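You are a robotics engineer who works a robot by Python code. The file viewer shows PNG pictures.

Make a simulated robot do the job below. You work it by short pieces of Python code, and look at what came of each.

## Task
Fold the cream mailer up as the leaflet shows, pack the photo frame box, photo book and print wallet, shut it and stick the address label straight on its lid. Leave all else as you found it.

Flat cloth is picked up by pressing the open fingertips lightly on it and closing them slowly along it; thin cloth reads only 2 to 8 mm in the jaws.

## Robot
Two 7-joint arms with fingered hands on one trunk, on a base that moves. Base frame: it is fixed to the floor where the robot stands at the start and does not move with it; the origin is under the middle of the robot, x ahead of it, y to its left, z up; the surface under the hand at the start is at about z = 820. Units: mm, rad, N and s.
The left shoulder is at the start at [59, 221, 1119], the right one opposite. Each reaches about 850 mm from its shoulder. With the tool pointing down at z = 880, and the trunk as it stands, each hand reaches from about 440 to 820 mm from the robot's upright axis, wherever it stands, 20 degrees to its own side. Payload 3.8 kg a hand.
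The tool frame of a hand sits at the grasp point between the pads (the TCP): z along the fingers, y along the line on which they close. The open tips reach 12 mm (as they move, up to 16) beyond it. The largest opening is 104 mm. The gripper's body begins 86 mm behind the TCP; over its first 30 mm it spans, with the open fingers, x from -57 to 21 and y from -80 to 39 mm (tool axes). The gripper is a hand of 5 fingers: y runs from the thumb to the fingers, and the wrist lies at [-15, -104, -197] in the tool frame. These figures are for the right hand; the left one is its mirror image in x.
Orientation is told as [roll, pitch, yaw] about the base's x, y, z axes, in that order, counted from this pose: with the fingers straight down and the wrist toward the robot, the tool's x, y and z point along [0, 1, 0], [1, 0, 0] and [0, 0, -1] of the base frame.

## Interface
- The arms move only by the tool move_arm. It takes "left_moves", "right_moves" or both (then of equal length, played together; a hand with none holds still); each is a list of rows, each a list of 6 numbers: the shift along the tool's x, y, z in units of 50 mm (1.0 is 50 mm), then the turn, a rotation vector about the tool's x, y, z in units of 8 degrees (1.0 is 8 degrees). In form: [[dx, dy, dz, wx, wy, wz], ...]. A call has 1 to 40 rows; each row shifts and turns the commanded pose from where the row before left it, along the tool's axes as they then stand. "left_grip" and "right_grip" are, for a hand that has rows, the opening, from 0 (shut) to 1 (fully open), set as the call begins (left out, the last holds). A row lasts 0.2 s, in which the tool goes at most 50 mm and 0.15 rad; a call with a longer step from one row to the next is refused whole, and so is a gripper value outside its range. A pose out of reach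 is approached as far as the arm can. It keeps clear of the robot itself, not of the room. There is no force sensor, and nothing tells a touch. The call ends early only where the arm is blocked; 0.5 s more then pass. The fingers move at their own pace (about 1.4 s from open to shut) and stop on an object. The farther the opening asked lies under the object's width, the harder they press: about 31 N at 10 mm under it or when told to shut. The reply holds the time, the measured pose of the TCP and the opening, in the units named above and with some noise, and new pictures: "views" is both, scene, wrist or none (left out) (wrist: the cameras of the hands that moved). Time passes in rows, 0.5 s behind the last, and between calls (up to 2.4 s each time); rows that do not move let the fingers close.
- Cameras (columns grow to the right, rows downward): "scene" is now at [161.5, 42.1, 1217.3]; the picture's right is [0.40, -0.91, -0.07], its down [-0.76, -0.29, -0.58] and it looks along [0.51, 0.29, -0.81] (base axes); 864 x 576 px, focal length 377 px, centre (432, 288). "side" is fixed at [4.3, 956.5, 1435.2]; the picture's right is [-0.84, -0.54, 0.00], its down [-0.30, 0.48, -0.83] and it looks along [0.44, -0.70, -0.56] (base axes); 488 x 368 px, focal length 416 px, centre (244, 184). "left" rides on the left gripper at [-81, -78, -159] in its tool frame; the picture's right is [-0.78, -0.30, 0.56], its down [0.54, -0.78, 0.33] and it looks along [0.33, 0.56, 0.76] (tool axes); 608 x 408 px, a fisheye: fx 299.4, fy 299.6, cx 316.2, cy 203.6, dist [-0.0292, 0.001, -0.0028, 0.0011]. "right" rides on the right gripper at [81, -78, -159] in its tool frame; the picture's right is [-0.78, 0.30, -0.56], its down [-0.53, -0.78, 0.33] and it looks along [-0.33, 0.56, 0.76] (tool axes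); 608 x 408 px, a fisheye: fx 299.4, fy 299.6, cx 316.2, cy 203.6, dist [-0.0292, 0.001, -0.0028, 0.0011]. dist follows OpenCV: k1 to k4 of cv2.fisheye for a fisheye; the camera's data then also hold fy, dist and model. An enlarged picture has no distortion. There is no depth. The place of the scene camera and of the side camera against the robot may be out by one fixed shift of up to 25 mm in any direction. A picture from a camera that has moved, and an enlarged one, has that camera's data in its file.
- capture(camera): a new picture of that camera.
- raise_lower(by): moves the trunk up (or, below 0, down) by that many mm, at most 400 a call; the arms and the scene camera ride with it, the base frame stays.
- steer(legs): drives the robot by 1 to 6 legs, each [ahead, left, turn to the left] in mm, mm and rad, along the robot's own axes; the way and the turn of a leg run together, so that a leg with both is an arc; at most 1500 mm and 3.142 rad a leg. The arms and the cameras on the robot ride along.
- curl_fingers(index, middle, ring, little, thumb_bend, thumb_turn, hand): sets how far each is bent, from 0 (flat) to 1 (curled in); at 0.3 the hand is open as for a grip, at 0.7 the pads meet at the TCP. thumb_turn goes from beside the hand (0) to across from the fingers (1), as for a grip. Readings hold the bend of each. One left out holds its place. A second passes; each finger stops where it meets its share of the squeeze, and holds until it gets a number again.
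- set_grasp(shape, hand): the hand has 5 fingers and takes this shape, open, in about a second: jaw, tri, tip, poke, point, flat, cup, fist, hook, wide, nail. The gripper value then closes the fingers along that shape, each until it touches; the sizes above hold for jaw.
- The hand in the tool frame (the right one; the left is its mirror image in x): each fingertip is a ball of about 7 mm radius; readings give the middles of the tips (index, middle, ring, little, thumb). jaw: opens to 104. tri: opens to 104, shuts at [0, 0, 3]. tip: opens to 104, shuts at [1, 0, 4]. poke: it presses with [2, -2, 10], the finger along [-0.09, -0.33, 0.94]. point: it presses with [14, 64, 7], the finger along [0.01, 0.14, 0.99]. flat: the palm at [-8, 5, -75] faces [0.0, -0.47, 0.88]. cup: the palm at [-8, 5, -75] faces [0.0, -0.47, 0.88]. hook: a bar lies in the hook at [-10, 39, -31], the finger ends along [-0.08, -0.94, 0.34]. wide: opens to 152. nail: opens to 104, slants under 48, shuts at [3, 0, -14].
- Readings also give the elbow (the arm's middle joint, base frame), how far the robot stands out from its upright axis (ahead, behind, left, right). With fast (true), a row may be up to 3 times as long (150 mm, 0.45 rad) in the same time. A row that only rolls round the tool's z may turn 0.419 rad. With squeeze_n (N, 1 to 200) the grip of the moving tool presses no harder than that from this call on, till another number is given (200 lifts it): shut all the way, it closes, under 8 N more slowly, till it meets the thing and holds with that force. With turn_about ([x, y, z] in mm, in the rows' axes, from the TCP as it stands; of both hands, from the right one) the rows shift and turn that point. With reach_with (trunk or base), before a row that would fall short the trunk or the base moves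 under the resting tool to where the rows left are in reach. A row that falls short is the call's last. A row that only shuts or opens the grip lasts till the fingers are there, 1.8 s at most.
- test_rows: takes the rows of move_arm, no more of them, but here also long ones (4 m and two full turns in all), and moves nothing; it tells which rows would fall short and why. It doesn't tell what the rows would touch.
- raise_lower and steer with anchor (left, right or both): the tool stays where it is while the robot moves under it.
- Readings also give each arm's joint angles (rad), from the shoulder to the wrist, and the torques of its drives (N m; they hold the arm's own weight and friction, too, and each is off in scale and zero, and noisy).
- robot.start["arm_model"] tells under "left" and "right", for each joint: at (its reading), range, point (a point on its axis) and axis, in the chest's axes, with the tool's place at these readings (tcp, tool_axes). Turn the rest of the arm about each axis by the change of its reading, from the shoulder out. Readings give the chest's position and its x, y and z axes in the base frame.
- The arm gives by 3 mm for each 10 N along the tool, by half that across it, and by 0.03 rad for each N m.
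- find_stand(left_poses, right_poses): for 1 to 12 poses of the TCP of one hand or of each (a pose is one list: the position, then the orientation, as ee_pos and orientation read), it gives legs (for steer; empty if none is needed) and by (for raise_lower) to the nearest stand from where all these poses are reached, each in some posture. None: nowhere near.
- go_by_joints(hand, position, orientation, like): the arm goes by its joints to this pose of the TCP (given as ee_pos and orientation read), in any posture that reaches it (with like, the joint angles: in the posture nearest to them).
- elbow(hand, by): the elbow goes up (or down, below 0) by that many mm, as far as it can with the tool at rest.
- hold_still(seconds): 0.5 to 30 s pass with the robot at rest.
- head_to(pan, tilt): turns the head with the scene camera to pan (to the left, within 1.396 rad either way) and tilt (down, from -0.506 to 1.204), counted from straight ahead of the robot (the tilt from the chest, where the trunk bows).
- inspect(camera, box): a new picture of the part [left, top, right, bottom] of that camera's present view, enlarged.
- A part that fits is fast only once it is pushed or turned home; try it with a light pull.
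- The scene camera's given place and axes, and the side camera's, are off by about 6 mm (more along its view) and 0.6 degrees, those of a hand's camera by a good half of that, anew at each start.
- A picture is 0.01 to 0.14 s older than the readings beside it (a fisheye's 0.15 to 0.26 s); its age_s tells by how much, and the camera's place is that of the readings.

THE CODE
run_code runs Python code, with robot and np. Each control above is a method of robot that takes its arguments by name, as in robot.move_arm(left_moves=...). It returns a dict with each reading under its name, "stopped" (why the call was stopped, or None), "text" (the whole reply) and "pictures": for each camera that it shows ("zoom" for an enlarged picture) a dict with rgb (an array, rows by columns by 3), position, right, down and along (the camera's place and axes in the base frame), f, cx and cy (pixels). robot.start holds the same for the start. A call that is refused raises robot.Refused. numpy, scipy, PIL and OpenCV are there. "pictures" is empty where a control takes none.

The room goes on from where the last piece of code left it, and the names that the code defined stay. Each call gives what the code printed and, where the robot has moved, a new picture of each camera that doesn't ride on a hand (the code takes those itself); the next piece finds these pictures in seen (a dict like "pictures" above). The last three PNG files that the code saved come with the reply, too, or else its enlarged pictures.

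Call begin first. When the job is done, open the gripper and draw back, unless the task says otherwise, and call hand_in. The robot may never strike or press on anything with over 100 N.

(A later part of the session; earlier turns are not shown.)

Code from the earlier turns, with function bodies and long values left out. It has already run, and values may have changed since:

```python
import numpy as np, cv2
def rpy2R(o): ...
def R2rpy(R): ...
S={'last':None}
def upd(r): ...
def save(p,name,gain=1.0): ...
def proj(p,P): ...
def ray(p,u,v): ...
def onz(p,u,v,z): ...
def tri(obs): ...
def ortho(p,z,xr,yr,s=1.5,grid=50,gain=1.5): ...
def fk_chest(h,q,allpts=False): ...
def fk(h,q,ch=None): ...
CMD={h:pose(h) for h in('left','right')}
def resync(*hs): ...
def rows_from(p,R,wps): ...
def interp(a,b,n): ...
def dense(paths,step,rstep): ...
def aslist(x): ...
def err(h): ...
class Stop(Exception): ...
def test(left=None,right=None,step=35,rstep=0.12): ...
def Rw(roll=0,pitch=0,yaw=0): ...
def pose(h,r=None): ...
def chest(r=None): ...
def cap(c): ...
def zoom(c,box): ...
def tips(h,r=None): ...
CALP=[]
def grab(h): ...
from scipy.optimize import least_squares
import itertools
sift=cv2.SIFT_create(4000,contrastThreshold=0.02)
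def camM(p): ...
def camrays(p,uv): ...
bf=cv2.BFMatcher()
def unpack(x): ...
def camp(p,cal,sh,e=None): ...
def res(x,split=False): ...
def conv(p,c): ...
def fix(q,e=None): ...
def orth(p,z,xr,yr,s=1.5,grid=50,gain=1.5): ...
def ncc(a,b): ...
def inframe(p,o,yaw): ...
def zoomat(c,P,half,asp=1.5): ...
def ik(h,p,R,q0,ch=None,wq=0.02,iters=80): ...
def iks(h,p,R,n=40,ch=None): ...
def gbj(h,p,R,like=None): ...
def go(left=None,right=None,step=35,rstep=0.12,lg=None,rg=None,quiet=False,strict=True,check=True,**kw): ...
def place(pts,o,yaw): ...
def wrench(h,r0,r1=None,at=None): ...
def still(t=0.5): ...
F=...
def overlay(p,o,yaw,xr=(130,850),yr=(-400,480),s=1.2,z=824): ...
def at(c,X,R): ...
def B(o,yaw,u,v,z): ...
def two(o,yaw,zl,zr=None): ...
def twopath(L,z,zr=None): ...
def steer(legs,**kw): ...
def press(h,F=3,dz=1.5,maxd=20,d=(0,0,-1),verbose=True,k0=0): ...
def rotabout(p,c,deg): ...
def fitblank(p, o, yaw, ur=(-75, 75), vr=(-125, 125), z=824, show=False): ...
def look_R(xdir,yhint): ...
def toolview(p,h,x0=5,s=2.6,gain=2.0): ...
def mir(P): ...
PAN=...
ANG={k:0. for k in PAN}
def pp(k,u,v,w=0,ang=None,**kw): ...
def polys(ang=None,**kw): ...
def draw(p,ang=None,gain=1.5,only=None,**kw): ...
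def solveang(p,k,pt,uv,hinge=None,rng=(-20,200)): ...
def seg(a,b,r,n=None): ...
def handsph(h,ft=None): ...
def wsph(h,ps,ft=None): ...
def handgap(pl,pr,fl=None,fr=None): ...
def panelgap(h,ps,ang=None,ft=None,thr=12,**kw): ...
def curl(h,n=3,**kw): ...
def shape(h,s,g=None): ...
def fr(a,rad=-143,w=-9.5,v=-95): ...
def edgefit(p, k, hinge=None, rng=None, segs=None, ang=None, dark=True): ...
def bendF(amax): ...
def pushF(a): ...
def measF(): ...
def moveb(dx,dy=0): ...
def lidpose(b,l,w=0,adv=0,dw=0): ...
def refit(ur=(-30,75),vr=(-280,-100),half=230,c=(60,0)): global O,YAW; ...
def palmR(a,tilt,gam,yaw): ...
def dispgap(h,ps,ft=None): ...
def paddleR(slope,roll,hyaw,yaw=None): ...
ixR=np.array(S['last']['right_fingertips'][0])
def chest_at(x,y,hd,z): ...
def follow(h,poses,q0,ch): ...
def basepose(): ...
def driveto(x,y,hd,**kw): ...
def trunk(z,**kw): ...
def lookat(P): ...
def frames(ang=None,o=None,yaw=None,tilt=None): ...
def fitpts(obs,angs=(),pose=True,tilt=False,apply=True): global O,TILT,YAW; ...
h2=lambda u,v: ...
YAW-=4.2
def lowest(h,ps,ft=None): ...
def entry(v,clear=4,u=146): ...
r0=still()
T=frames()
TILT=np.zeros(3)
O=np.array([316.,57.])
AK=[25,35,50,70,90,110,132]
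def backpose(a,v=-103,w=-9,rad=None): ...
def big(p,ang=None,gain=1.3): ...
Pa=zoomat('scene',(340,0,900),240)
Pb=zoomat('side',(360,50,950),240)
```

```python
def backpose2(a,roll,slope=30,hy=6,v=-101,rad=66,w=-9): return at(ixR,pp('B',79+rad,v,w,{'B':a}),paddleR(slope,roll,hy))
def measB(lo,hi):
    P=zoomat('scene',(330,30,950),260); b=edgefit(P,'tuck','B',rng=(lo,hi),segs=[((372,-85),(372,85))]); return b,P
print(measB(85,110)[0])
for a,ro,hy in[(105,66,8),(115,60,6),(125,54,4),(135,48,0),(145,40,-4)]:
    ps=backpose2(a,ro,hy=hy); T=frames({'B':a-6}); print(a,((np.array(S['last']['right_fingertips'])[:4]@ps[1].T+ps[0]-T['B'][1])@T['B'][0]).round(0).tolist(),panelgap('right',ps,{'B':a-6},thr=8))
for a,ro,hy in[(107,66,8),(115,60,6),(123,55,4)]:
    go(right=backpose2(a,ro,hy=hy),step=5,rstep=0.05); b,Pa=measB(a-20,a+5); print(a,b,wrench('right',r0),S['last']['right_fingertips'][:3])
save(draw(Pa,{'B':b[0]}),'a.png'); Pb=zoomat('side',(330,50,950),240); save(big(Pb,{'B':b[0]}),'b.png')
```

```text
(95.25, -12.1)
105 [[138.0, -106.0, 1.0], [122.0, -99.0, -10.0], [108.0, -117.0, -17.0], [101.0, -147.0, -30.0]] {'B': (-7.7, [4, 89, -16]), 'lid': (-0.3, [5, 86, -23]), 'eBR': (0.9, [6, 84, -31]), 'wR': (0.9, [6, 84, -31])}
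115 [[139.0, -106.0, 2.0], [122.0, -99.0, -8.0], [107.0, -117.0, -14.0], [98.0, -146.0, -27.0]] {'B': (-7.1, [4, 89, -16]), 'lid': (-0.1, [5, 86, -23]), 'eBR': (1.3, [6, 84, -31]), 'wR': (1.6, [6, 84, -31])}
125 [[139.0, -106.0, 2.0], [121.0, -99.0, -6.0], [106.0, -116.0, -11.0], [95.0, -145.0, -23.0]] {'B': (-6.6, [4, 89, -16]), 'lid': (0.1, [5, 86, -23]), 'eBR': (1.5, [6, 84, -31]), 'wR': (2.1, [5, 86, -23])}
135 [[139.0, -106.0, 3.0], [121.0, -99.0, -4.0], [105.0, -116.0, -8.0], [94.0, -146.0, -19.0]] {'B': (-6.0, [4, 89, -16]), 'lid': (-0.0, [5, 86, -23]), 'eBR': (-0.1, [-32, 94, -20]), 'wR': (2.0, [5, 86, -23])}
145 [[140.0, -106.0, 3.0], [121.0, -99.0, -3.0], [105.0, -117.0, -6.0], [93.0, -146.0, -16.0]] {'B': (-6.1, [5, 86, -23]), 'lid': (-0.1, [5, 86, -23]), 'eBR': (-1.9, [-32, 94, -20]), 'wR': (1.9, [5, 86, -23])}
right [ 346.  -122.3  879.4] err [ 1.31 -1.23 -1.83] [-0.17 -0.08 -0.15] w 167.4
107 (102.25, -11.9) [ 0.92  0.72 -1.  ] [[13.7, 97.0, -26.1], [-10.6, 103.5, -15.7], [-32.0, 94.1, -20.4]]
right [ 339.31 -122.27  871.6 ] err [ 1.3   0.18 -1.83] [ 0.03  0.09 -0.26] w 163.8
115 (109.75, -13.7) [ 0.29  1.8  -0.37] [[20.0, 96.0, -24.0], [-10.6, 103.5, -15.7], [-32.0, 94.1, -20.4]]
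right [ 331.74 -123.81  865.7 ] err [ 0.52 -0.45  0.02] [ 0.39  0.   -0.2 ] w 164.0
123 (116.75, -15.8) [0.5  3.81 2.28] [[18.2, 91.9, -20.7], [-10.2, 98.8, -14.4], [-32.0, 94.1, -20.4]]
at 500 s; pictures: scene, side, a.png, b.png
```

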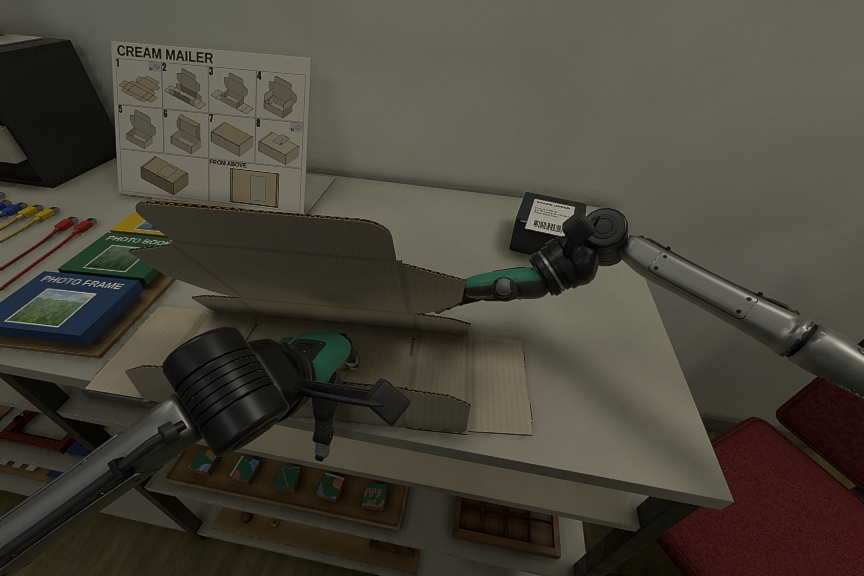

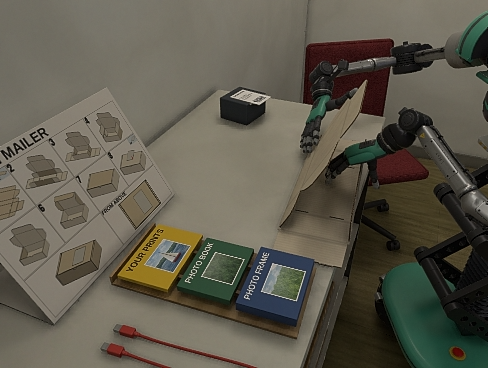

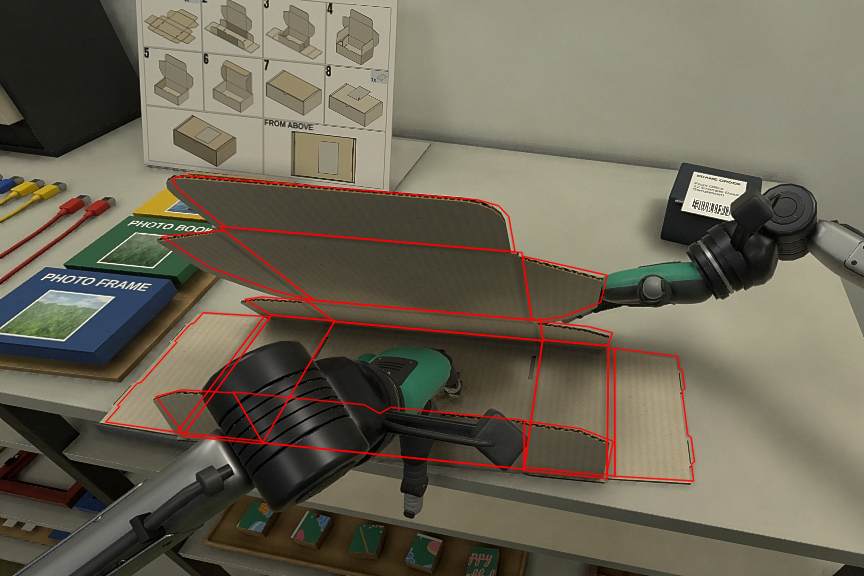

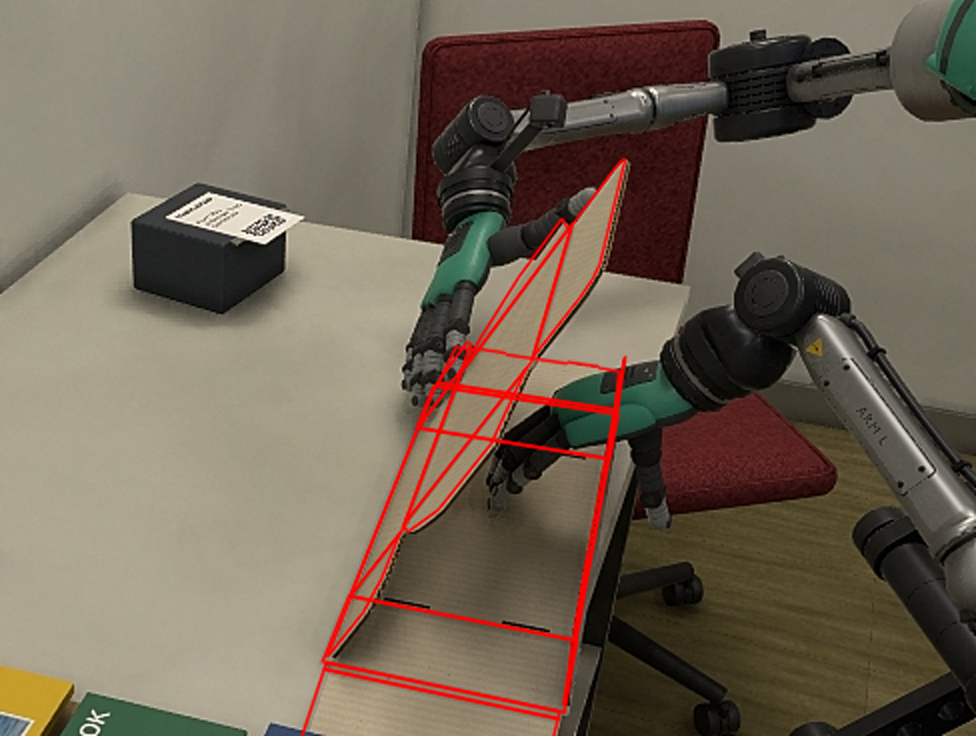

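```python
for a,ro,hy in[(130,54,3),(135,52,2),(138,52,2),(141,52,2)]:
    go(right=backpose2(a,ro,hy=hy),step=5,rstep=0.05,quiet=True); b,Pa=measB(112,142); print(a,b,wrench('right',r0),S['last']['right_fingertips'][:3])
    if b[0]>130: break
Pb=zoomat('side',(330,50,950),240); save(big(Pb,{'B':b[0]}),'b.png')
go(right=[backpose2(a,ro,hy=hy) for a,ro,hy in[(125,54,4),(115,58,6),(105,60,8),(95,60,9),(85,60,10),(75,58,10)]],step=8,rstep=0.05); still(1)
b,Pa=measB(70,105); print(b); ANG['B']=b[0]
save(draw(Pa),'a.png'); Pb=zoomat('side',(380,50,950),240); save(big(Pb),'c.png')
```

```text
130 (122.75, -16.8) [1.29 1.22 1.27] [[15.1, 95.4, -23.1], [-10.8, 104.2, -17.8], [-32.0, 94.1, -20.4]]
135 (128.0, -12.4) [3.97 3.92 2.7 ] [[10.1, 92.7, -20.8], [-10.8, 100.2, -13.0], [-32.0, 94.1, -20.4]]
138 (129.5, -14.8) [1.9  0.82 3.5 ] [[10.9, 94.2, -22.5], [-11.2, 103.3, -16.5], [-32.0, 94.1, -20.4]]
141 (133.75, -22.6) [2.92 2.15 3.58] [[11.7, 96.3, -24.9], [-10.2, 103.9, -16.8], [-32.1, 94.9, -21.0]]
right [ 393.15 -122.48  866.4 ] err [ 1.92 -0.24 -3.04] [-0.05  0.06  0.14] w 168.3
(96.5, -12.2)
at 508 s; pictures: scene, side, b.png, a.png, c.png
```

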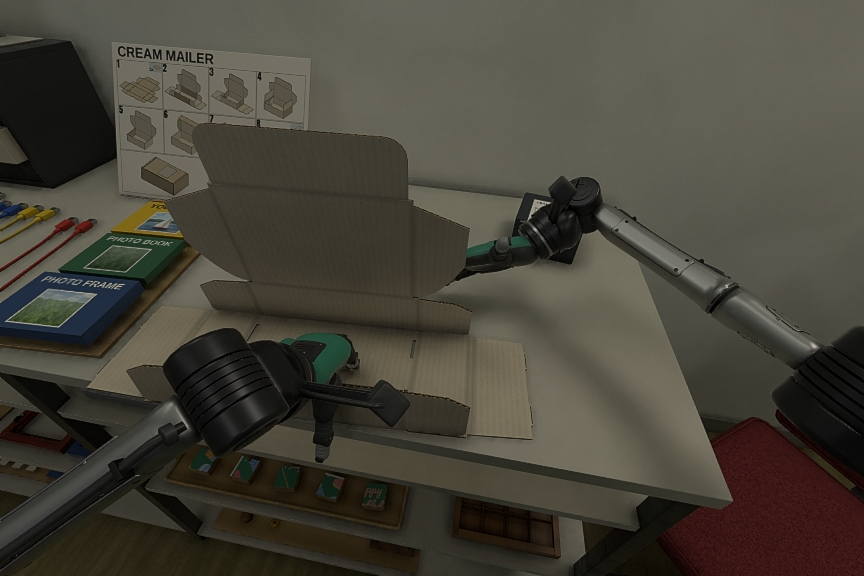

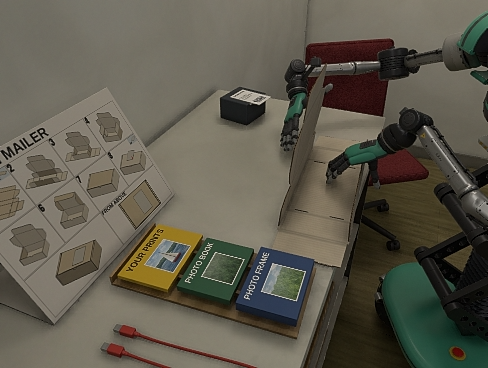

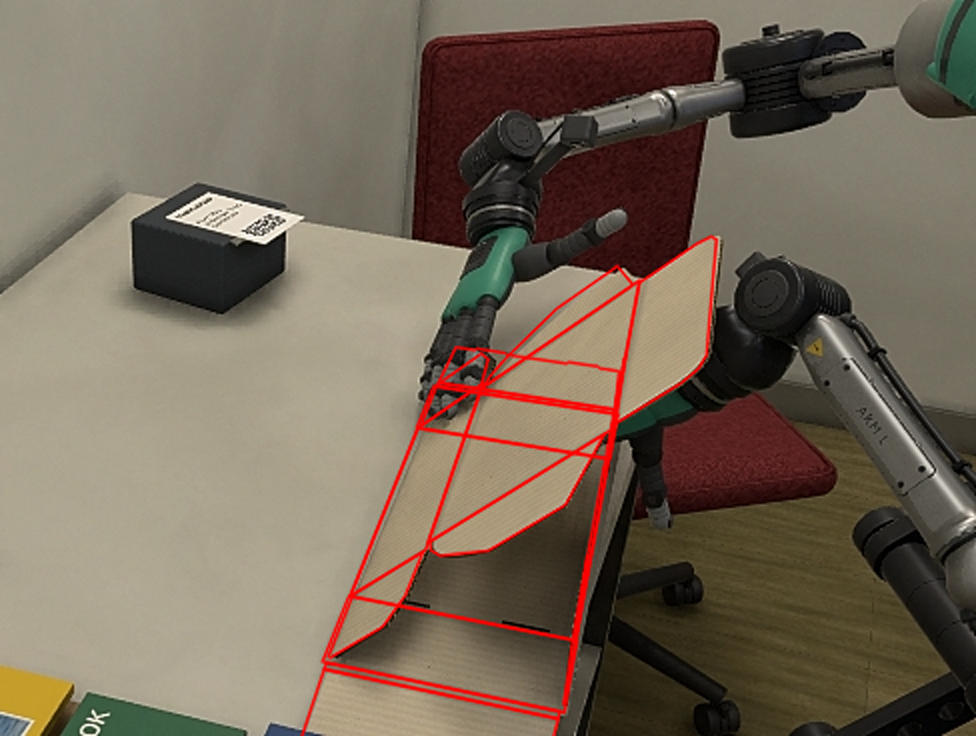

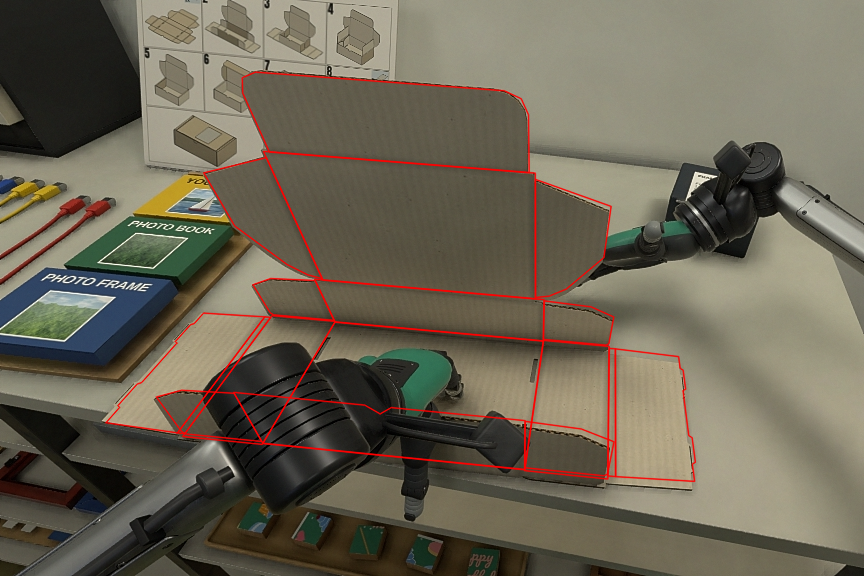

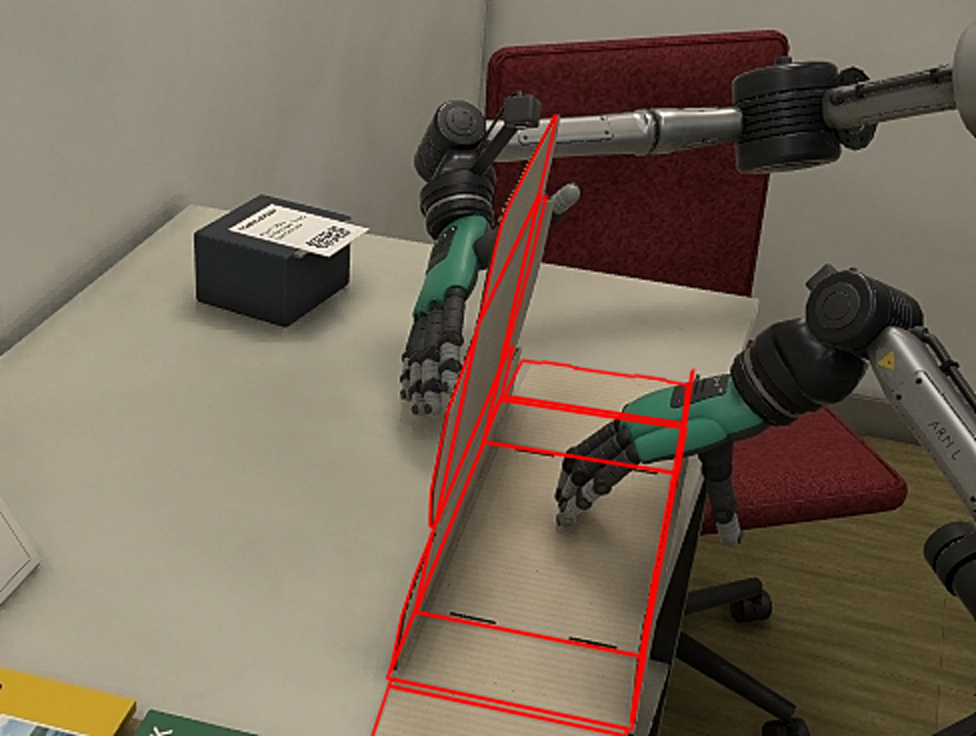

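```python
p,R=CMD['right']; go(right=[(p+[5,-90,25],R),((380,-290,990),Rw(0,-10,75))])
ftR=shape('right','point'); ptR=ftR[0]
Pa=zoomat('scene',(340,20,900),250); Pb=zoomat('side',(340,50,920),220)
save(draw(Pa),'a.png'); save(big(Pb),'b.png')
def earpose(h,k,phi,R,rad,hgt,c,w=-9,ang=None):
    sg=1 if k[2]=='L' else -1; u=(79+hgt) if k[1]=='B' else -(79+hgt); an=dict(ang or {}); an[k]=phi
    return at(c,pp(k,u,sg*(121+rad),w,an),R)
for phi,hy,pt,rad,hg in[(0,90,15,58,45),(30,90,15,58,45),(60,85,10,54,48),(90,65,5,50,52),(115,50,0,48,54),(138,35,0,46,54)]:
    ps=earpose('right','eBR',phi,Rw(0,-pt,hy+YAW),rad,hg,ptR,ang={'B':89}); print(phi,round(handgap(CMD['left'],ps)),panelgap('right',ps,{'B':89,'eBR':phi},thr=12))
```

```text
right [ 381.25 -290.49  987.6 ] err [ 1.25 -0.49 -2.4 ] [-0.15 -0.43  0.09] w 168.3
right point [0.28, 1.0, 1.0, 1.0, 0.98, 0.87] [[13.9, 63.8, 0.4], [-8.6, -6.1, -57.8], [-25.1, -9.7, -63.8], [-37.3, -10.1, -66.8], [17.6, 30.0, -27.2]]
0 149 {'eBR': (0.0, [14, 64, 0])}
30 130 {'eBR': (0.0, [14, 64, 0])}
60 103 {'eBR': (-0.0, [14, 64, 0])}
90 77 {'eBR': (-0.0, [14, 64, 0])}
115 32 {'eBR': (-0.0, [14, 64, 0])}
138 3 {'eBR': (-0.0, [14, 64, 0])}
at 513 s; pictures: scene, side, a.png, b.png
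```

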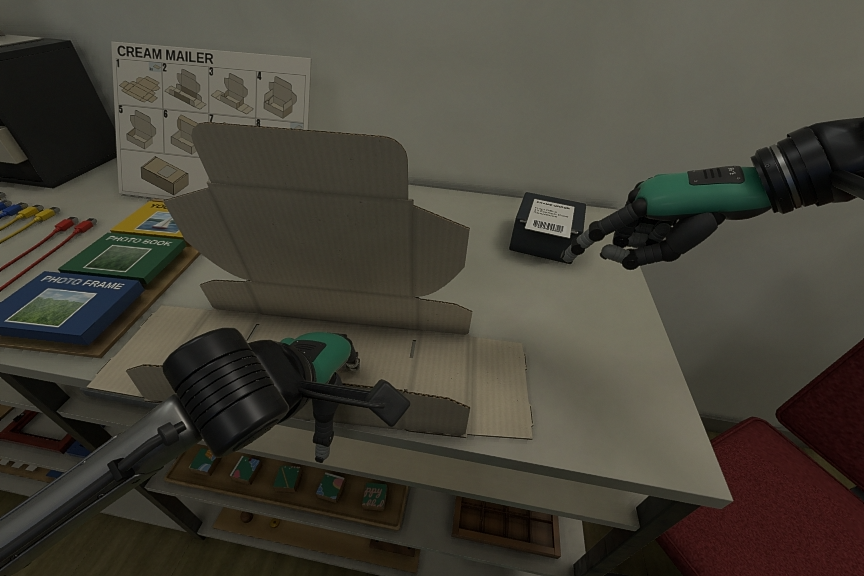

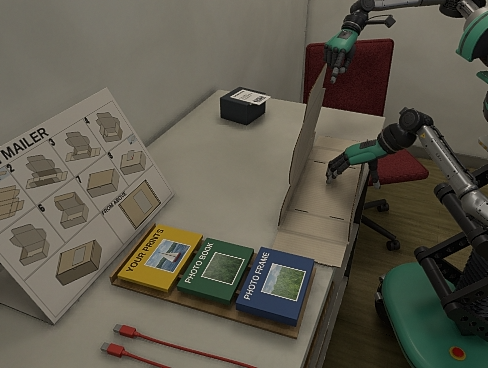

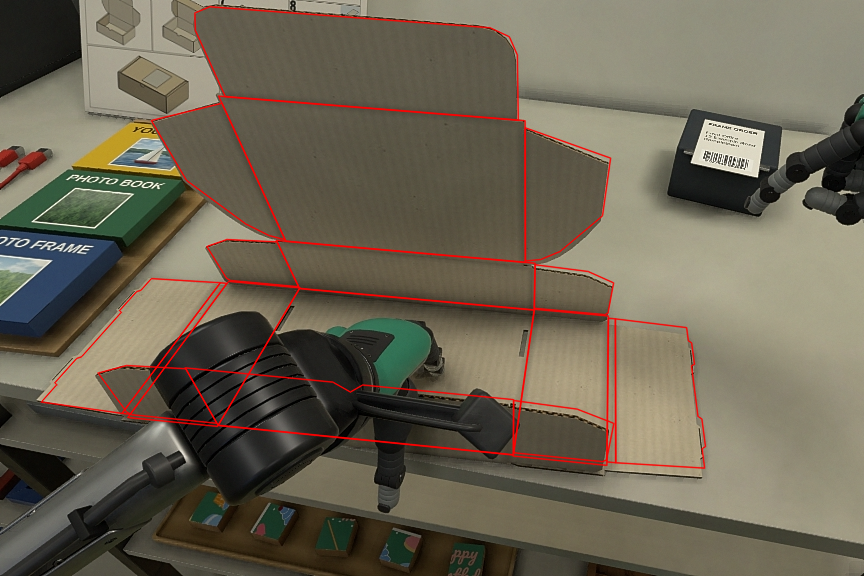

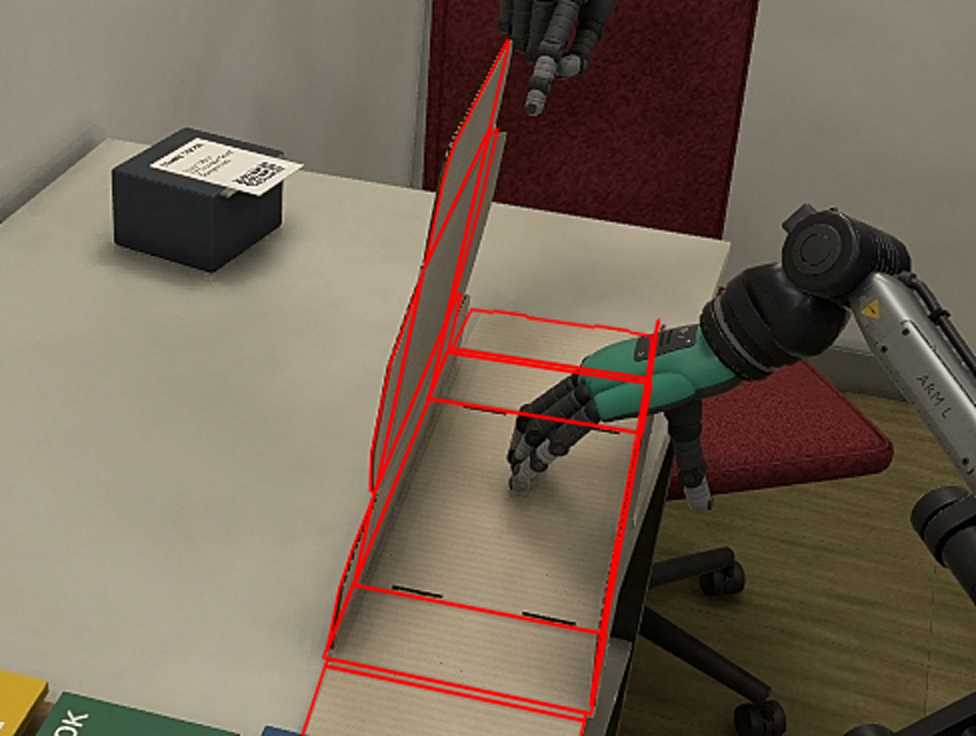

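```python
go(left=[(CMD['left'][0]+[0,0,100],None),((170,230,990),Rw(0,0,-10))])
# landmarks from the calibration pictures (static things only)
LX=[];LD=[]
for i,j in itertools.combinations(range(len(CALP)),2):
    pi,pj=CALP[i],CALP[j]; b=pj['position']-pi['position']
    if np.linalg.norm(b)<150 or 'scene' not in(pi['cam'],pj['cam']): continue
    mm=[m for m,n in bf.knnMatch(F[i][1],F[j][1],k=2) if m.distance<0.75*n.distance]
    if len(mm)<8: continue
    Mi=np.stack([pi['right'],pi['down'],pi['along']],1); Mj=np.stack([pj['right'],pj['down'],pj['along']],1)
    A=camrays(pi,F[i][0][[m.queryIdx for m in mm]])@Mi.T; C=camrays(pj,F[j][0][[m.trainIdx for m in mm]])@Mj.T
    n=np.cross(A,C); nn=np.linalg.norm(n,axis=1)+1e-9; dist=np.abs(n@b)/nn; t=(np.cross(b,C)*n).sum(1)/nn**2; X=pi['position']+A*t[:,None]
    ok=(dist<0.5)&(nn>0.3)&(X[:,2]>815)&(X[:,2]<1150)&(X[:,0]>200)&(X[:,0]<900)&(((X[:,0]>655)&(X[:,1]>235))|((X[:,1]<-200)&(X[:,2]>860)))
    for k in np.where(ok)[0]: LX.append(X[k]); LD.append(F[i][1][mm[k].queryIdx])
LX=np.array(LX); LD=np.array(LD); print(len(LX),(LX[:,1]<0).sum())
def camcheck(p):
    g=cv2.normalize(cv2.cvtColor(p['rgb'],cv2.COLOR_RGB2GRAY),None,0,255,cv2.NORM_MINMAX); g2=cv2.resize(g,None,fx=2,fy=2,interpolation=cv2.INTER_CUBIC)
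    k,d=sift.detectAndCompute(g2,None); d=np.sqrt(d/(d.sum(1,keepdims=True)+1e-6)).astype(np.float32); uv=(np.array([x.pt for x in k])+0.5)/2-0.125
    mm=[m for m,n in bf.knnMatch(LD,d,k=2) if m.distance<0.75*n.distance]
    X=LX[[m.queryIdx for m in mm]]; U=uv[[m.trainIdx for m in mm]]; e=proj(p,X)-U; dist=np.linalg.norm(X-p['position'],axis=1); ok=np.linalg.norm(e,axis=1)*dist/p['f']<12
    return X[ok],U[ok],e[ok]*(dist[ok]/p['f'])[:,None]
for box in([100,30,320,230],[490,170,620,280]):
    X,U,e=camcheck(zoom('scene',box)); print(len(X),np.median(e,0) if len(X) else None)
Pa=zoomat('scene',(320,50,880),250); save(Pa,'a.png',1.5); Pb=zoomat('side',(320,100,880),200); save(cv2.resize(Pb['rgb'],None,fx=2,fy=2,interpolation=cv2.INTER_CUBIC),'b.png',1.3)
```

```text
left [169.29 231.4  989.1 ] err [-0.71  1.4  -0.9 ] [-0.21 -0.2   0.09] w 98.7
Traceback (most recent call last):
  File "code69", line 8, in <module>
    mm=[m for m,n in bf.knnMatch(F[i][1],F[j][1],k=2) if m.distance<0.75*n.distance]
                                 ~~~~^^^
IndexError: invalid index to scalar variable.
at 515 s; pictures: scene, side
```

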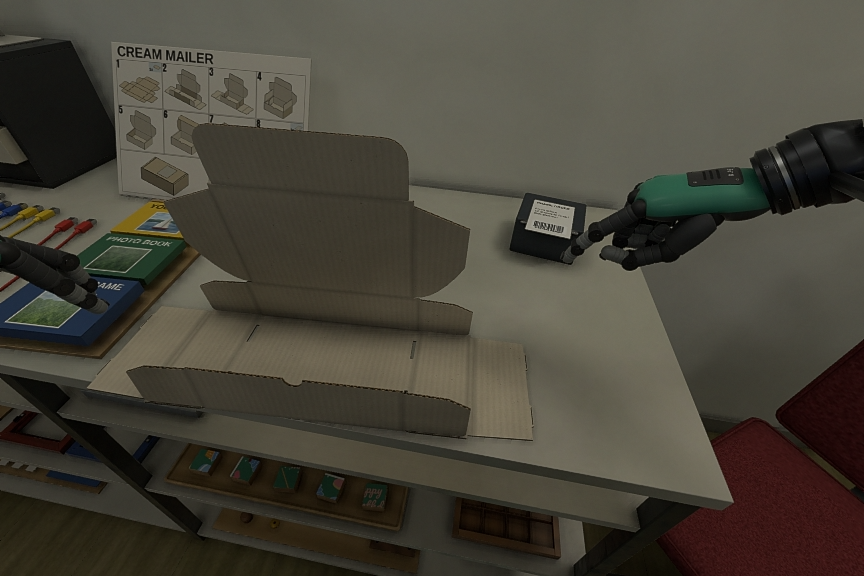

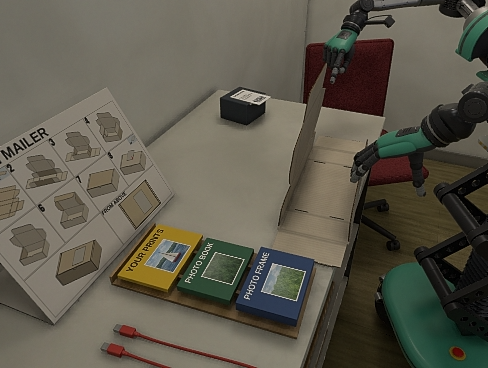

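```python
def feats(p):
    g=cv2.normalize(cv2.cvtColor(p['rgb'],cv2.COLOR_RGB2GRAY),None,0,255,cv2.NORM_MINMAX); g2=cv2.resize(g,None,fx=2,fy=2,interpolation=cv2.INTER_CUBIC)
    k,d=sift.detectAndCompute(g2,None); return (np.array([x.pt for x in k])+0.5)/2-0.125,np.sqrt(d/(d.sum(1,keepdims=True)+1e-6)).astype(np.float32)
FE=[feats(p) for p in CALP]
LX=[];LD=[]
for i,j in itertools.combinations(range(len(CALP)),2):
    pi,pj=CALP[i],CALP[j]; b=pj['position']-pi['position']
    if np.linalg.norm(b)<150 or 'scene' not in(pi['cam'],pj['cam']): continue
    mm=[m for m,n in bf.knnMatch(FE[i][1],FE[j][1],k=2) if m.distance<0.75*n.distance]
    if len(mm)<8: continue
    Mi=np.stack([pi['right'],pi['down'],pi['along']],1); Mj=np.stack([pj['right'],pj['down'],pj['along']],1)
    A=camrays(pi,FE[i][0][[m.queryIdx for m in mm]])@Mi.T; C=camrays(pj,FE[j][0][[m.trainIdx for m in mm]])@Mj.T
    n=np.cross(A,C); nn=np.linalg.norm(n,axis=1)+1e-9; dist=np.abs(n@b)/nn; t=(np.cross(b,C)*n).sum(1)/nn**2; X=pi['position']+A*t[:,None]
    ok=(dist<0.5)&(nn>0.25)&(X[:,2]>815)&(X[:,2]<1150)&(X[:,0]>200)&(X[:,0]<900)&((X[:,1]>380)|((X[:,0]>655)&(X[:,1]>235))|((X[:,1]<-200)&(X[:,2]>860)))
    for k in np.where(ok)[0]: LX.append(X[k]); LD.append(FE[i][1][mm[k].queryIdx])
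LX=np.array(LX); LD=np.array(LD); print(len(LX),(LX[:,1]<0).sum())
def camcheck(p):
    uv,d=feats(p); mm=[m for m,n in bf.knnMatch(LD,d,k=2) if m.distance<0.75*n.distance]
    X=LX[[m.queryIdx for m in mm]]; U=uv[[m.trainIdx for m in mm]]; e=proj(p,X)-U; dist=np.linalg.norm(X-p['position'],axis=1); ok=np.linalg.norm(e,axis=1)*dist/p['f']<12
    return X[ok],U[ok],e[ok]*(dist[ok]/p['f'])[:,None]
for box in([100,30,320,230],[0,190,240,350]):
    X,U,e=camcheck(zoom('scene',box)); print(len(X),np.median(e,0) if len(X) else None)
Pa=zoomat('scene',(320,50,880),250); save(Pa,'a.png',1.5); Pb=zoomat('side',(320,100,880),200); save(cv2.resize(Pb['rgb'],None,fx=2,fy=2,interpolation=cv2.INTER_CUBIC),'b.png',1.3)
```

```text
5467 1
1162 [-1.36 -1.92]
239 [-1.   -1.47]
at 515 s; pictures: a.png, b.png
```

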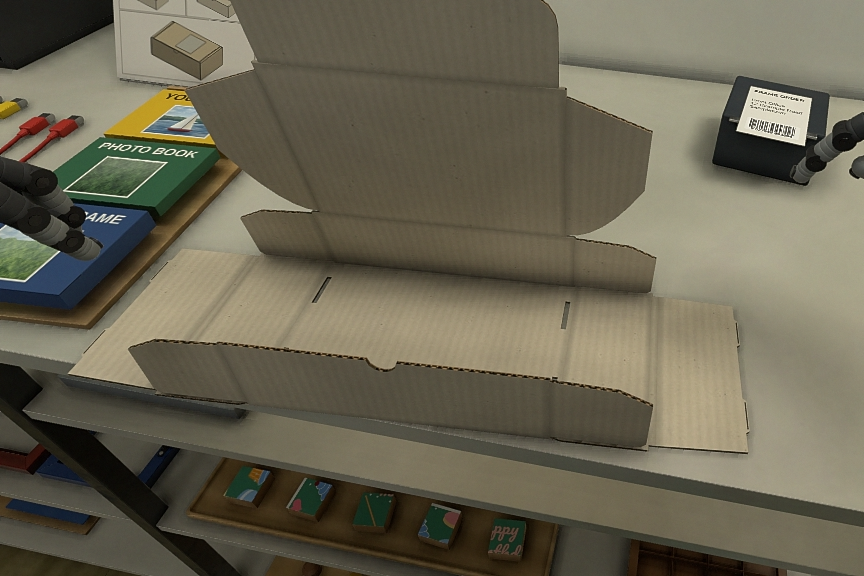

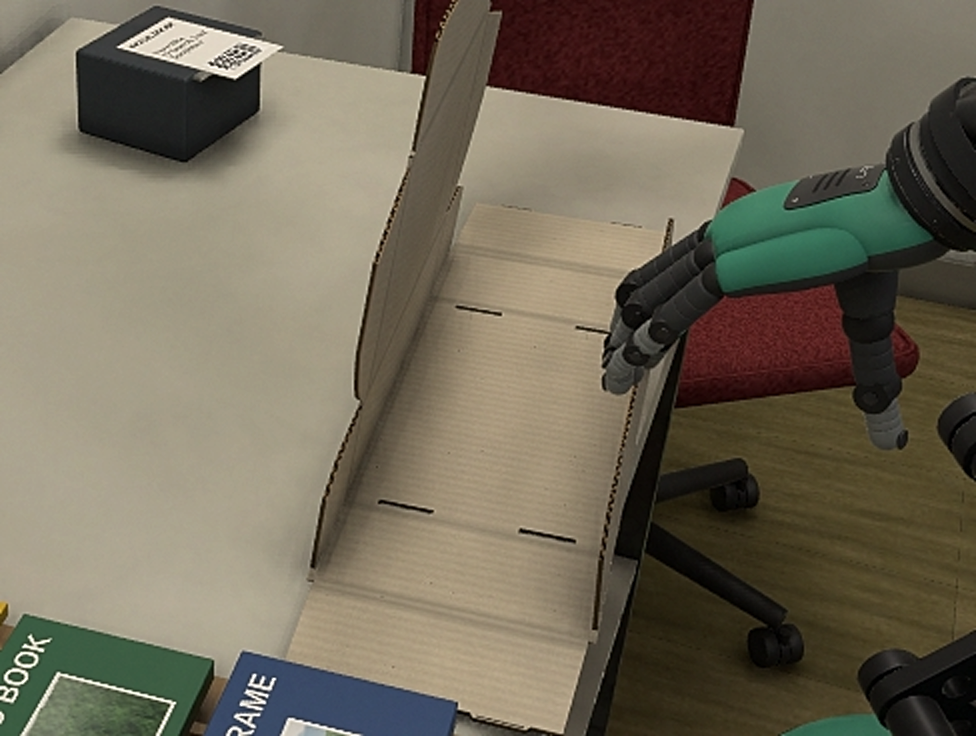

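```python
from matplotlib.path import Path as _P
```

```text
Traceback (most recent call last):
  File "code71", line 2, in <module>
    from matplotlib.path import Path as _P
ModuleNotFoundError: No module named 'matplotlib'
at 515 s; pictures: none, as the robot has not moved
```

```python
def inpoly(poly,xy):
    poly=np.asarray(poly,float); x,y=xy[:,0],xy[:,1]; c=np.zeros(len(x),bool)
    for (x1,y1),(x2,y2) in zip(poly,np.roll(poly,-1,0)):
        if y1!=y2: c^=((y1>y)!=(y2>y))&(x<(x2-x1)*(y-y1)/(y2-y1)+x1)
    return c
def _edges():
    out=[]
    for k,(par,hp,ax,poly) in PAN.items():
        poly=np.array(poly,float); hs=[(PAN[c][1],PAN[c][2]) for c in PAN if PAN[c][0]==k]+([(hp,ax)] if par else [])
        for a,b in zip(poly,np.roll(poly,-1,0)):
            L=np.linalg.norm(b-a)
            if L<14: continue
            if any(abs((a-h)@np.array([-x[1],x[0]]))<1 and abs((b-h)@np.array([-x[1],x[0]]))<1 for h,x in hs): continue
            t=(b-a)/L; n=np.array([t[1],-t[0]])
            if inpoly(poly,((a+b)/2+n)[None])[0]: n=-n
            for s in np.arange(4,L-3,6): out.append((k,a+t*s,t,n))
    return out
EDG=_edges(); EK=np.array([e[0] for e in EDG]); EP=np.array([[*e[1],0] for e in EDG]); ET=np.array([[*e[2],0] for e in EDG]); EN=np.array([[*e[3],0] for e in EDG])
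def edgepts(T):
    X=np.zeros_like(EP); Tn=X.copy(); N=X.copy(); W=X.copy()
    for k in set(EK): m=EK==k; R,t=T[k]; X[m]=EP[m]@R.T+t; Tn[m]=ET[m]@R.T; N[m]=EN[m]@R.T; W[m]=R[:,2]
    return X,Tn,N,W
def autofit(pics,angs=(),pose=True,skip=(),apply=True,rng=(9,6,4,3),tie={},tilt=False):
    global O,YAW,TILT
    def un(x):
        an={k:ANG[k]+x[6+i] for i,k in enumerate(angs)}
        for k,src in tie.items(): an[k]=an[src]
        return O+x[:2]*pose,YAW+x[2]*pose*0.3,TILT+x[3:6]*tilt*np.array([1,.3,.3]),an
    x=np.zeros(6+len(angs)); G=[cv2.GaussianBlur(np.log(cv2.cvtColor(p['rgb'],cv2.COLOR_RGB2GRAY).astype(np.float32)+12),(0,0),0.8) for p in pics]
    hs=[wsph(h,pose_(h)) for h in('left','right')]
    for rg in rng:
        o,y,tl,an=un(x); T=frames(an,o,y,tl); X,Tn,N,W=edgepts(T); meas=[]
        for p,g in zip(pics,G):
            V=p['position']-X; D=np.linalg.norm(V,axis=1); V/=D[:,None]; vis=~np.isin(EK,skip)
            for k in PAN:
                R,t=T[k]; den=V@R[:,2]; s=((t-X)@R[:,2])/np.where(np.abs(den)<1e-6,1e-6,den); l=(X+V*s[:,None]-t)@R
                vis&=~((EK!=k)&(s>4)&inpoly(PAN[k][3],l[:,:2]))
            for c,rad in hs:
                d=c[None]-X[:,None]; s=(d*V[:,None]).sum(2); vis&=~((s>0)&(s<D[:,None]-40)&(np.linalg.norm(d-V[:,None]*s[...,None],axis=2)<rad+5)).any(1)
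            m=np.cross(Tn,V); m/=np.linalg.norm(m,axis=1,keepdims=True)+1e-9; m*=np.sign((m*N).sum(1)+1e-9)[:,None]
            wd=3*np.abs((W*m).sum(1)); face=((N*V).sum(1)>0)&(wd>1.0); ss=np.arange(-rg-4,rg+4.01,0.25)
            prof=0
            for dt in(-2,0,2):
                uv=(proj(p,X[:,None]+Tn[:,None]*dt+m[:,None]*ss[None,:,None])-0.5).astype(np.float32); prof=prof+cv2.remap(g,uv[...,0],uv[...,1],cv2.INTER_LINEAR)/3
            H_,W_=g.shape; vis&=(uv[...,0].min(1)>3)&(uv[...,1].min(1)>3)&(uv[...,0].max(1)<W_-4)&(uv[...,1].max(1)<H_-4)
            for i in np.where(vis)[0]:
                pr=prof[i]; j=np.arange(16,len(ss)-16)
                if face[i]: h=int(wd[i]*2)+4; sc=np.minimum(pr[j-h],pr[j+h])-(pr[j]+pr[j-1]+pr[j+1])/3; off=0; th=0.12
                else: sc=np.abs(pr[j+3]-pr[j-3]); off=wd[i]/2; th=0.05
                sc=sc*(1-0.4*np.abs(ss[j])/rg); b=sc.argmax()
                if sc[b]>th: meas.append((i,X[i]+m[i]*(ss[j][b]-off),m[i],1.0 if face[i] else 0.6))
        I=np.array([a[0] for a in meas]); Q=np.array([a[1] for a in meas]); Mn=np.array([a[2] for a in meas]); w=np.array([a[3] for a in meas])
        def f(x):
            o,y,tl,an=un(x); Xn=edgepts(frames(an,o,y,tl))[0]; return np.concatenate([((Xn[I]-Q)*Mn).sum(1)*w,x*0.1])
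        s=least_squares(f,x,loss='cauchy',f_scale=max(0.8,rg/4),max_nfev=15); x=s.x
    o,y,tl,an=un(x); r=np.abs(s.fun[:len(I)]); print('O',o,'yaw',round(y,1),{k:round(float(v),1) for k,v in an.items()},tl if tilt else '','n',len(I),'med',round(float(np.median(r)),2))
    if apply: O,YAW,TILT=o,y,tl; ANG.update(an)
    return an
pose_=pose
ANG['F']=86
autofit([Pa,Pb],('F','B','lid','eFL','eFR','eBL','eBR'))
save(draw(Pa),'a.png'); save(big(Pb),'b.png')
```

```text
O [310.81  58.39] yaw 3.8 {'F': 93.5, 'B': 95.8, 'lid': -0.2, 'eFL': 0.6, 'eFR': -0.2, 'eBL': 0.0, 'eBR': -1.0}  n 511 med 0.33
at 515 s; pictures: a.png, b.png
```

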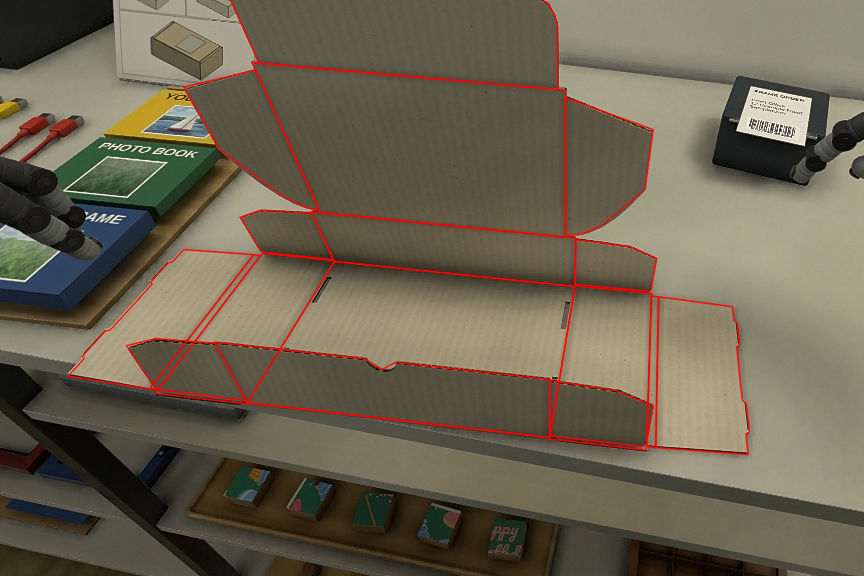

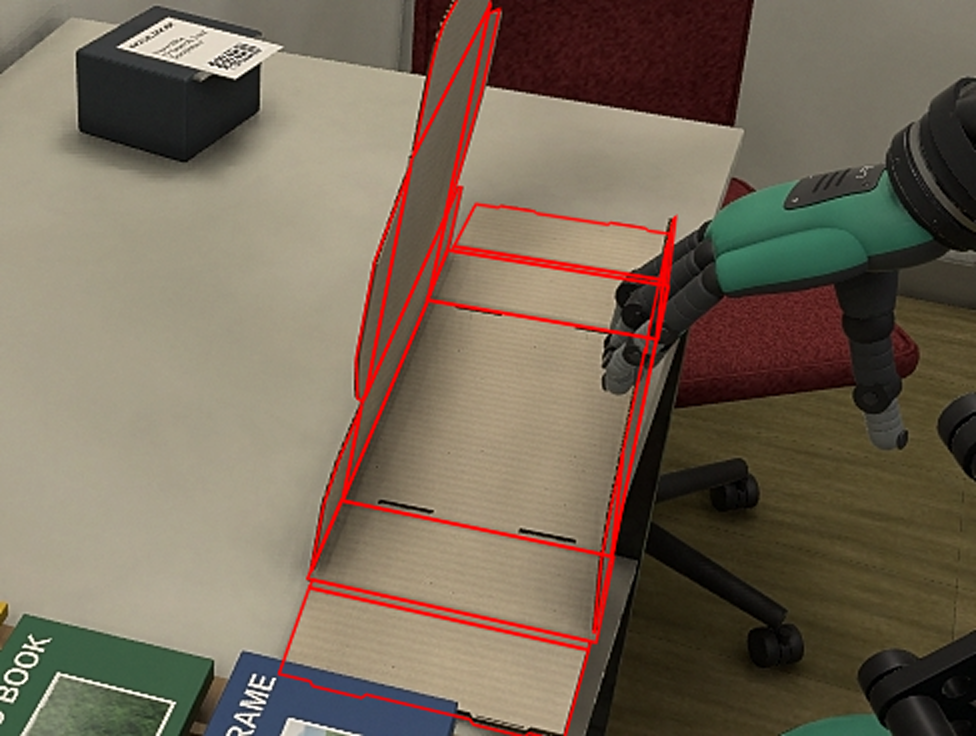

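```python
def look(angs,pose=True,c=None,half=250,hands=(),show=True,**kw):
    global Pa,Pb
    c=B(O,YAW,10,0,890) if c is None else c
    Pa=zoomat('scene',c,half); Pb=zoomat('side',c,half*0.85); pics=[Pa,Pb]
    for h in hands: pics.append(zoom(h,[60,30,440,330] if h=='right' else [190,30,570,330]))
    r=autofit(pics,angs,pose,**kw)
    if show:
        save(draw(Pa),'a.png'); save(big(Pb),'b.png')
        if hands: save(draw(pics[2]),'c.png')
    return r
def hold(h,u=-68,v=40,F=12,hy=0):
    R=Rw(0,0,YAW+hy); go(**{h:[(B(O,YAW,u,v,960),R),(B(O,YAW,u,v,842),R)]},step=25,quiet=True); press(h,F,verbose=False,dz=2); print('hold',h,tips(h)[:3,2])
hold('left',v=35)
RT=Rw(0,0,60+YAW)
def wallpush(k,a,v,c,R,hgt=58,w=9): return at(c,pp(k,(79+hgt)*(1 if k=='B' else -1),v,w,{k:a}),R)
p1=wallpush('B',106,-100,ptR,RT); print(panelgap('right',p1),handgap(CMD['left'],p1)); p2=wallpush('F',106,-108,ptR,Rw(0,0,85+YAW)); print(panelgap('right',p2),handgap(CMD['left'],p2))
go(right=[(p1[0]+[-30,-90,60],RT),(p1[0]+[-25,0,40],RT),p1]); go(right=[wallpush('B',a,-100,ptR,RT) for a in(100,96,92,89)],step=4); go(right=p1,step=10)
look(('F','B','lid'))
```

```text
hold left [831.66 829.48 833.66]
{'B': (7.5, [13, 64, -16]), 'lid': (6.3, [12, 57, -41]), 'wR': (-11.6, [-34, -3, -98])} 114.79310037126089
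{'F': (11.6, [13, 64, -16]), 'eFR': (5.6, [21, 7, -30])} 104.63779625146279
right [ 355.21 -101.15  872.9 ] err [-0.77  0.02 -3.27] [ 0.26 -0.13  0.2 ] w 0.1
right [372.51 -99.66 880.9 ] err [-0.09  0.41 -0.15] [ 0.18 -0.02  0.31] w 0.1
right [ 357.32 -102.43  876.  ] err [ 1.34 -1.26 -0.17] [0.13 0.   0.31] w 0.1
O [313.05  60.46] yaw 5.0 {'F': 94.0, 'B': 80.9, 'lid': 22.6}  n 358 med 0.47
at 528 s; pictures: scene, side, a.png, b.png
```

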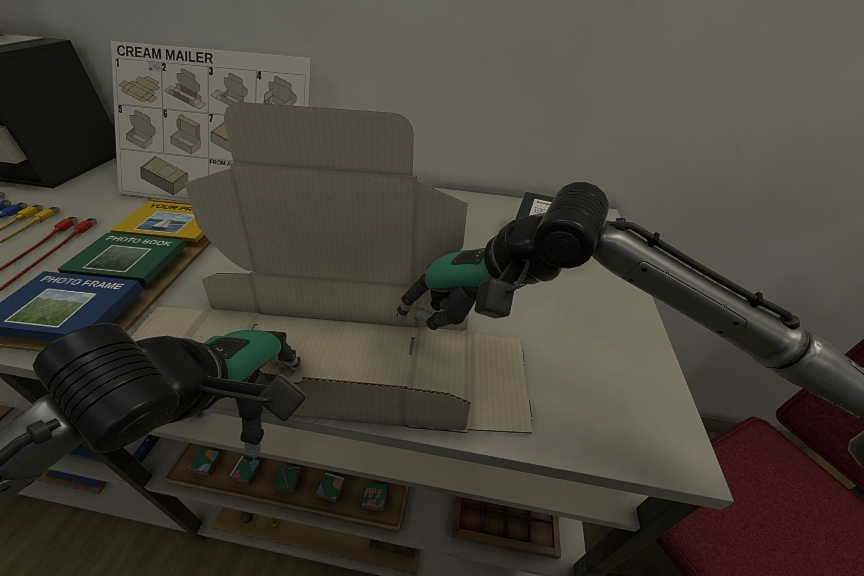

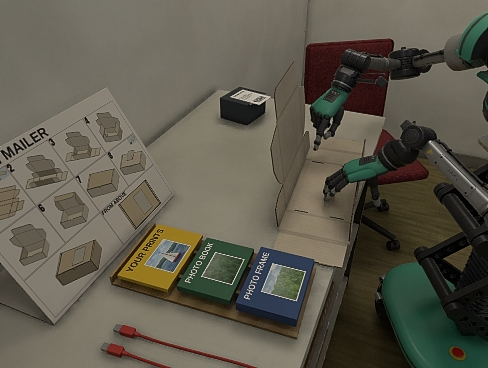

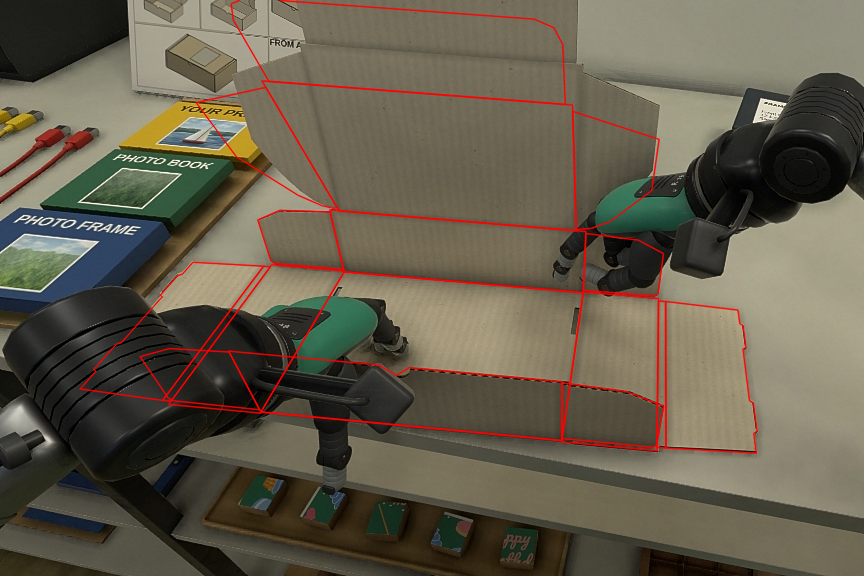

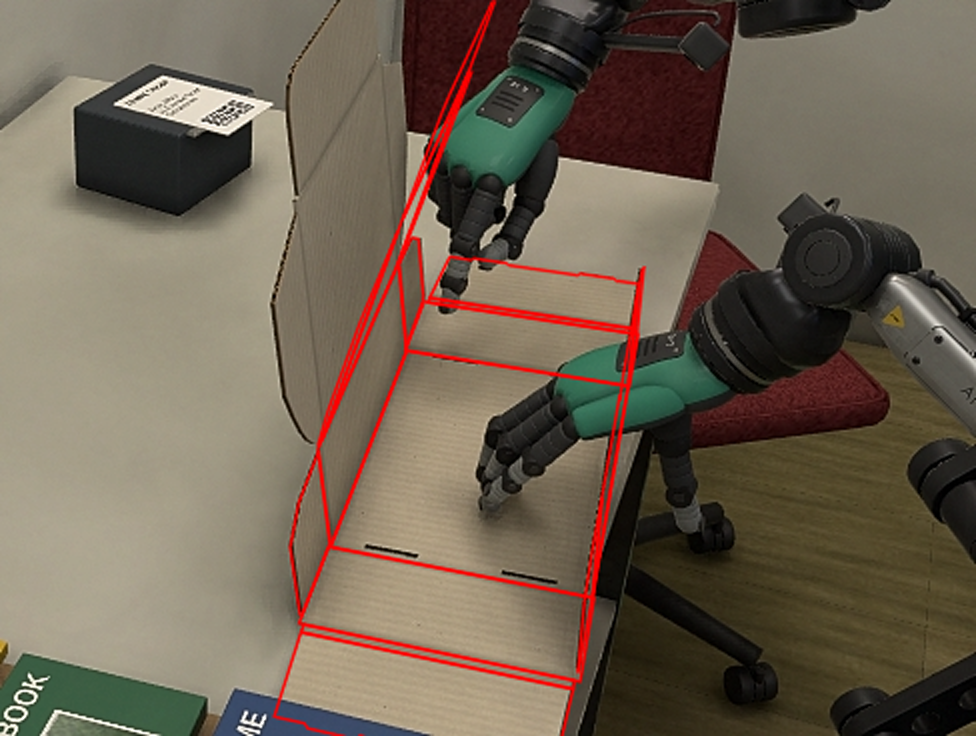

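```python
ANG.update(B=81,lid=0); look(('F','B','lid'),show=False)
def gate(h,path,angs=None,allow=(),mn=3,hg=8):
    # path: list of poses; angs: list of angle dicts; refuses on a predicted touch outside 'allow'
    bad=False
    for i,ps in enumerate(path):
        g=panelgap(h,ps,None if angs is None else angs[i],thr=mn); g={k:v for k,v in g.items() if k not in allow}
        o='left' if h=='right' else 'right'; hgap=handgap(ps,pose('right')) if h=='left' else handgap(pose('left'),ps)
        if g or hgap<hg: print('gate',i,g,round(hgap)); bad=True
    if bad: raise Stop('clearance')
def free(h,path,step=30,**kw):
    d=dense({h:aslist(path)},15,0.1)[h]; gate(h,d,**kw); return go(**{h:aslist(path)},step=step)
RT=Rw(0,0,88+YAW)
p2=wallpush('F',108,-108,ptR,RT,hgt=62)
free('right',[(CMD['right'][0]+[-25,-10,45],None),(p2[0]+[0,0,45],RT),p2])
path=[wallpush('F',a,-108,ptR,RT,hgt=62) for a in(102,96,92,89)]; print([panelgap('right',p,{'F':a},thr=4) for p,a in zip(path,(94,94,92,89))])
```

```text
O [313.2   60.22] yaw 5.1 {'F': 94.0, 'B': 81.2, 'lid': 0.1}  n 468 med 0.39
right [ 289.27 -114.69  876.8 ] err [ 0.35  0.16 -2.28] [ 0.36 -0.21 -0.01] w 0.1
[{}, {'F': (2.0, [14, 64, -8])}, {'F': (0.0, [14, 64, 0])}, {'F': (0.0, [14, 64, 0])}]
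at 530 s; pictures: scene, side, 770_zoom.png, 772_zoom.png
```

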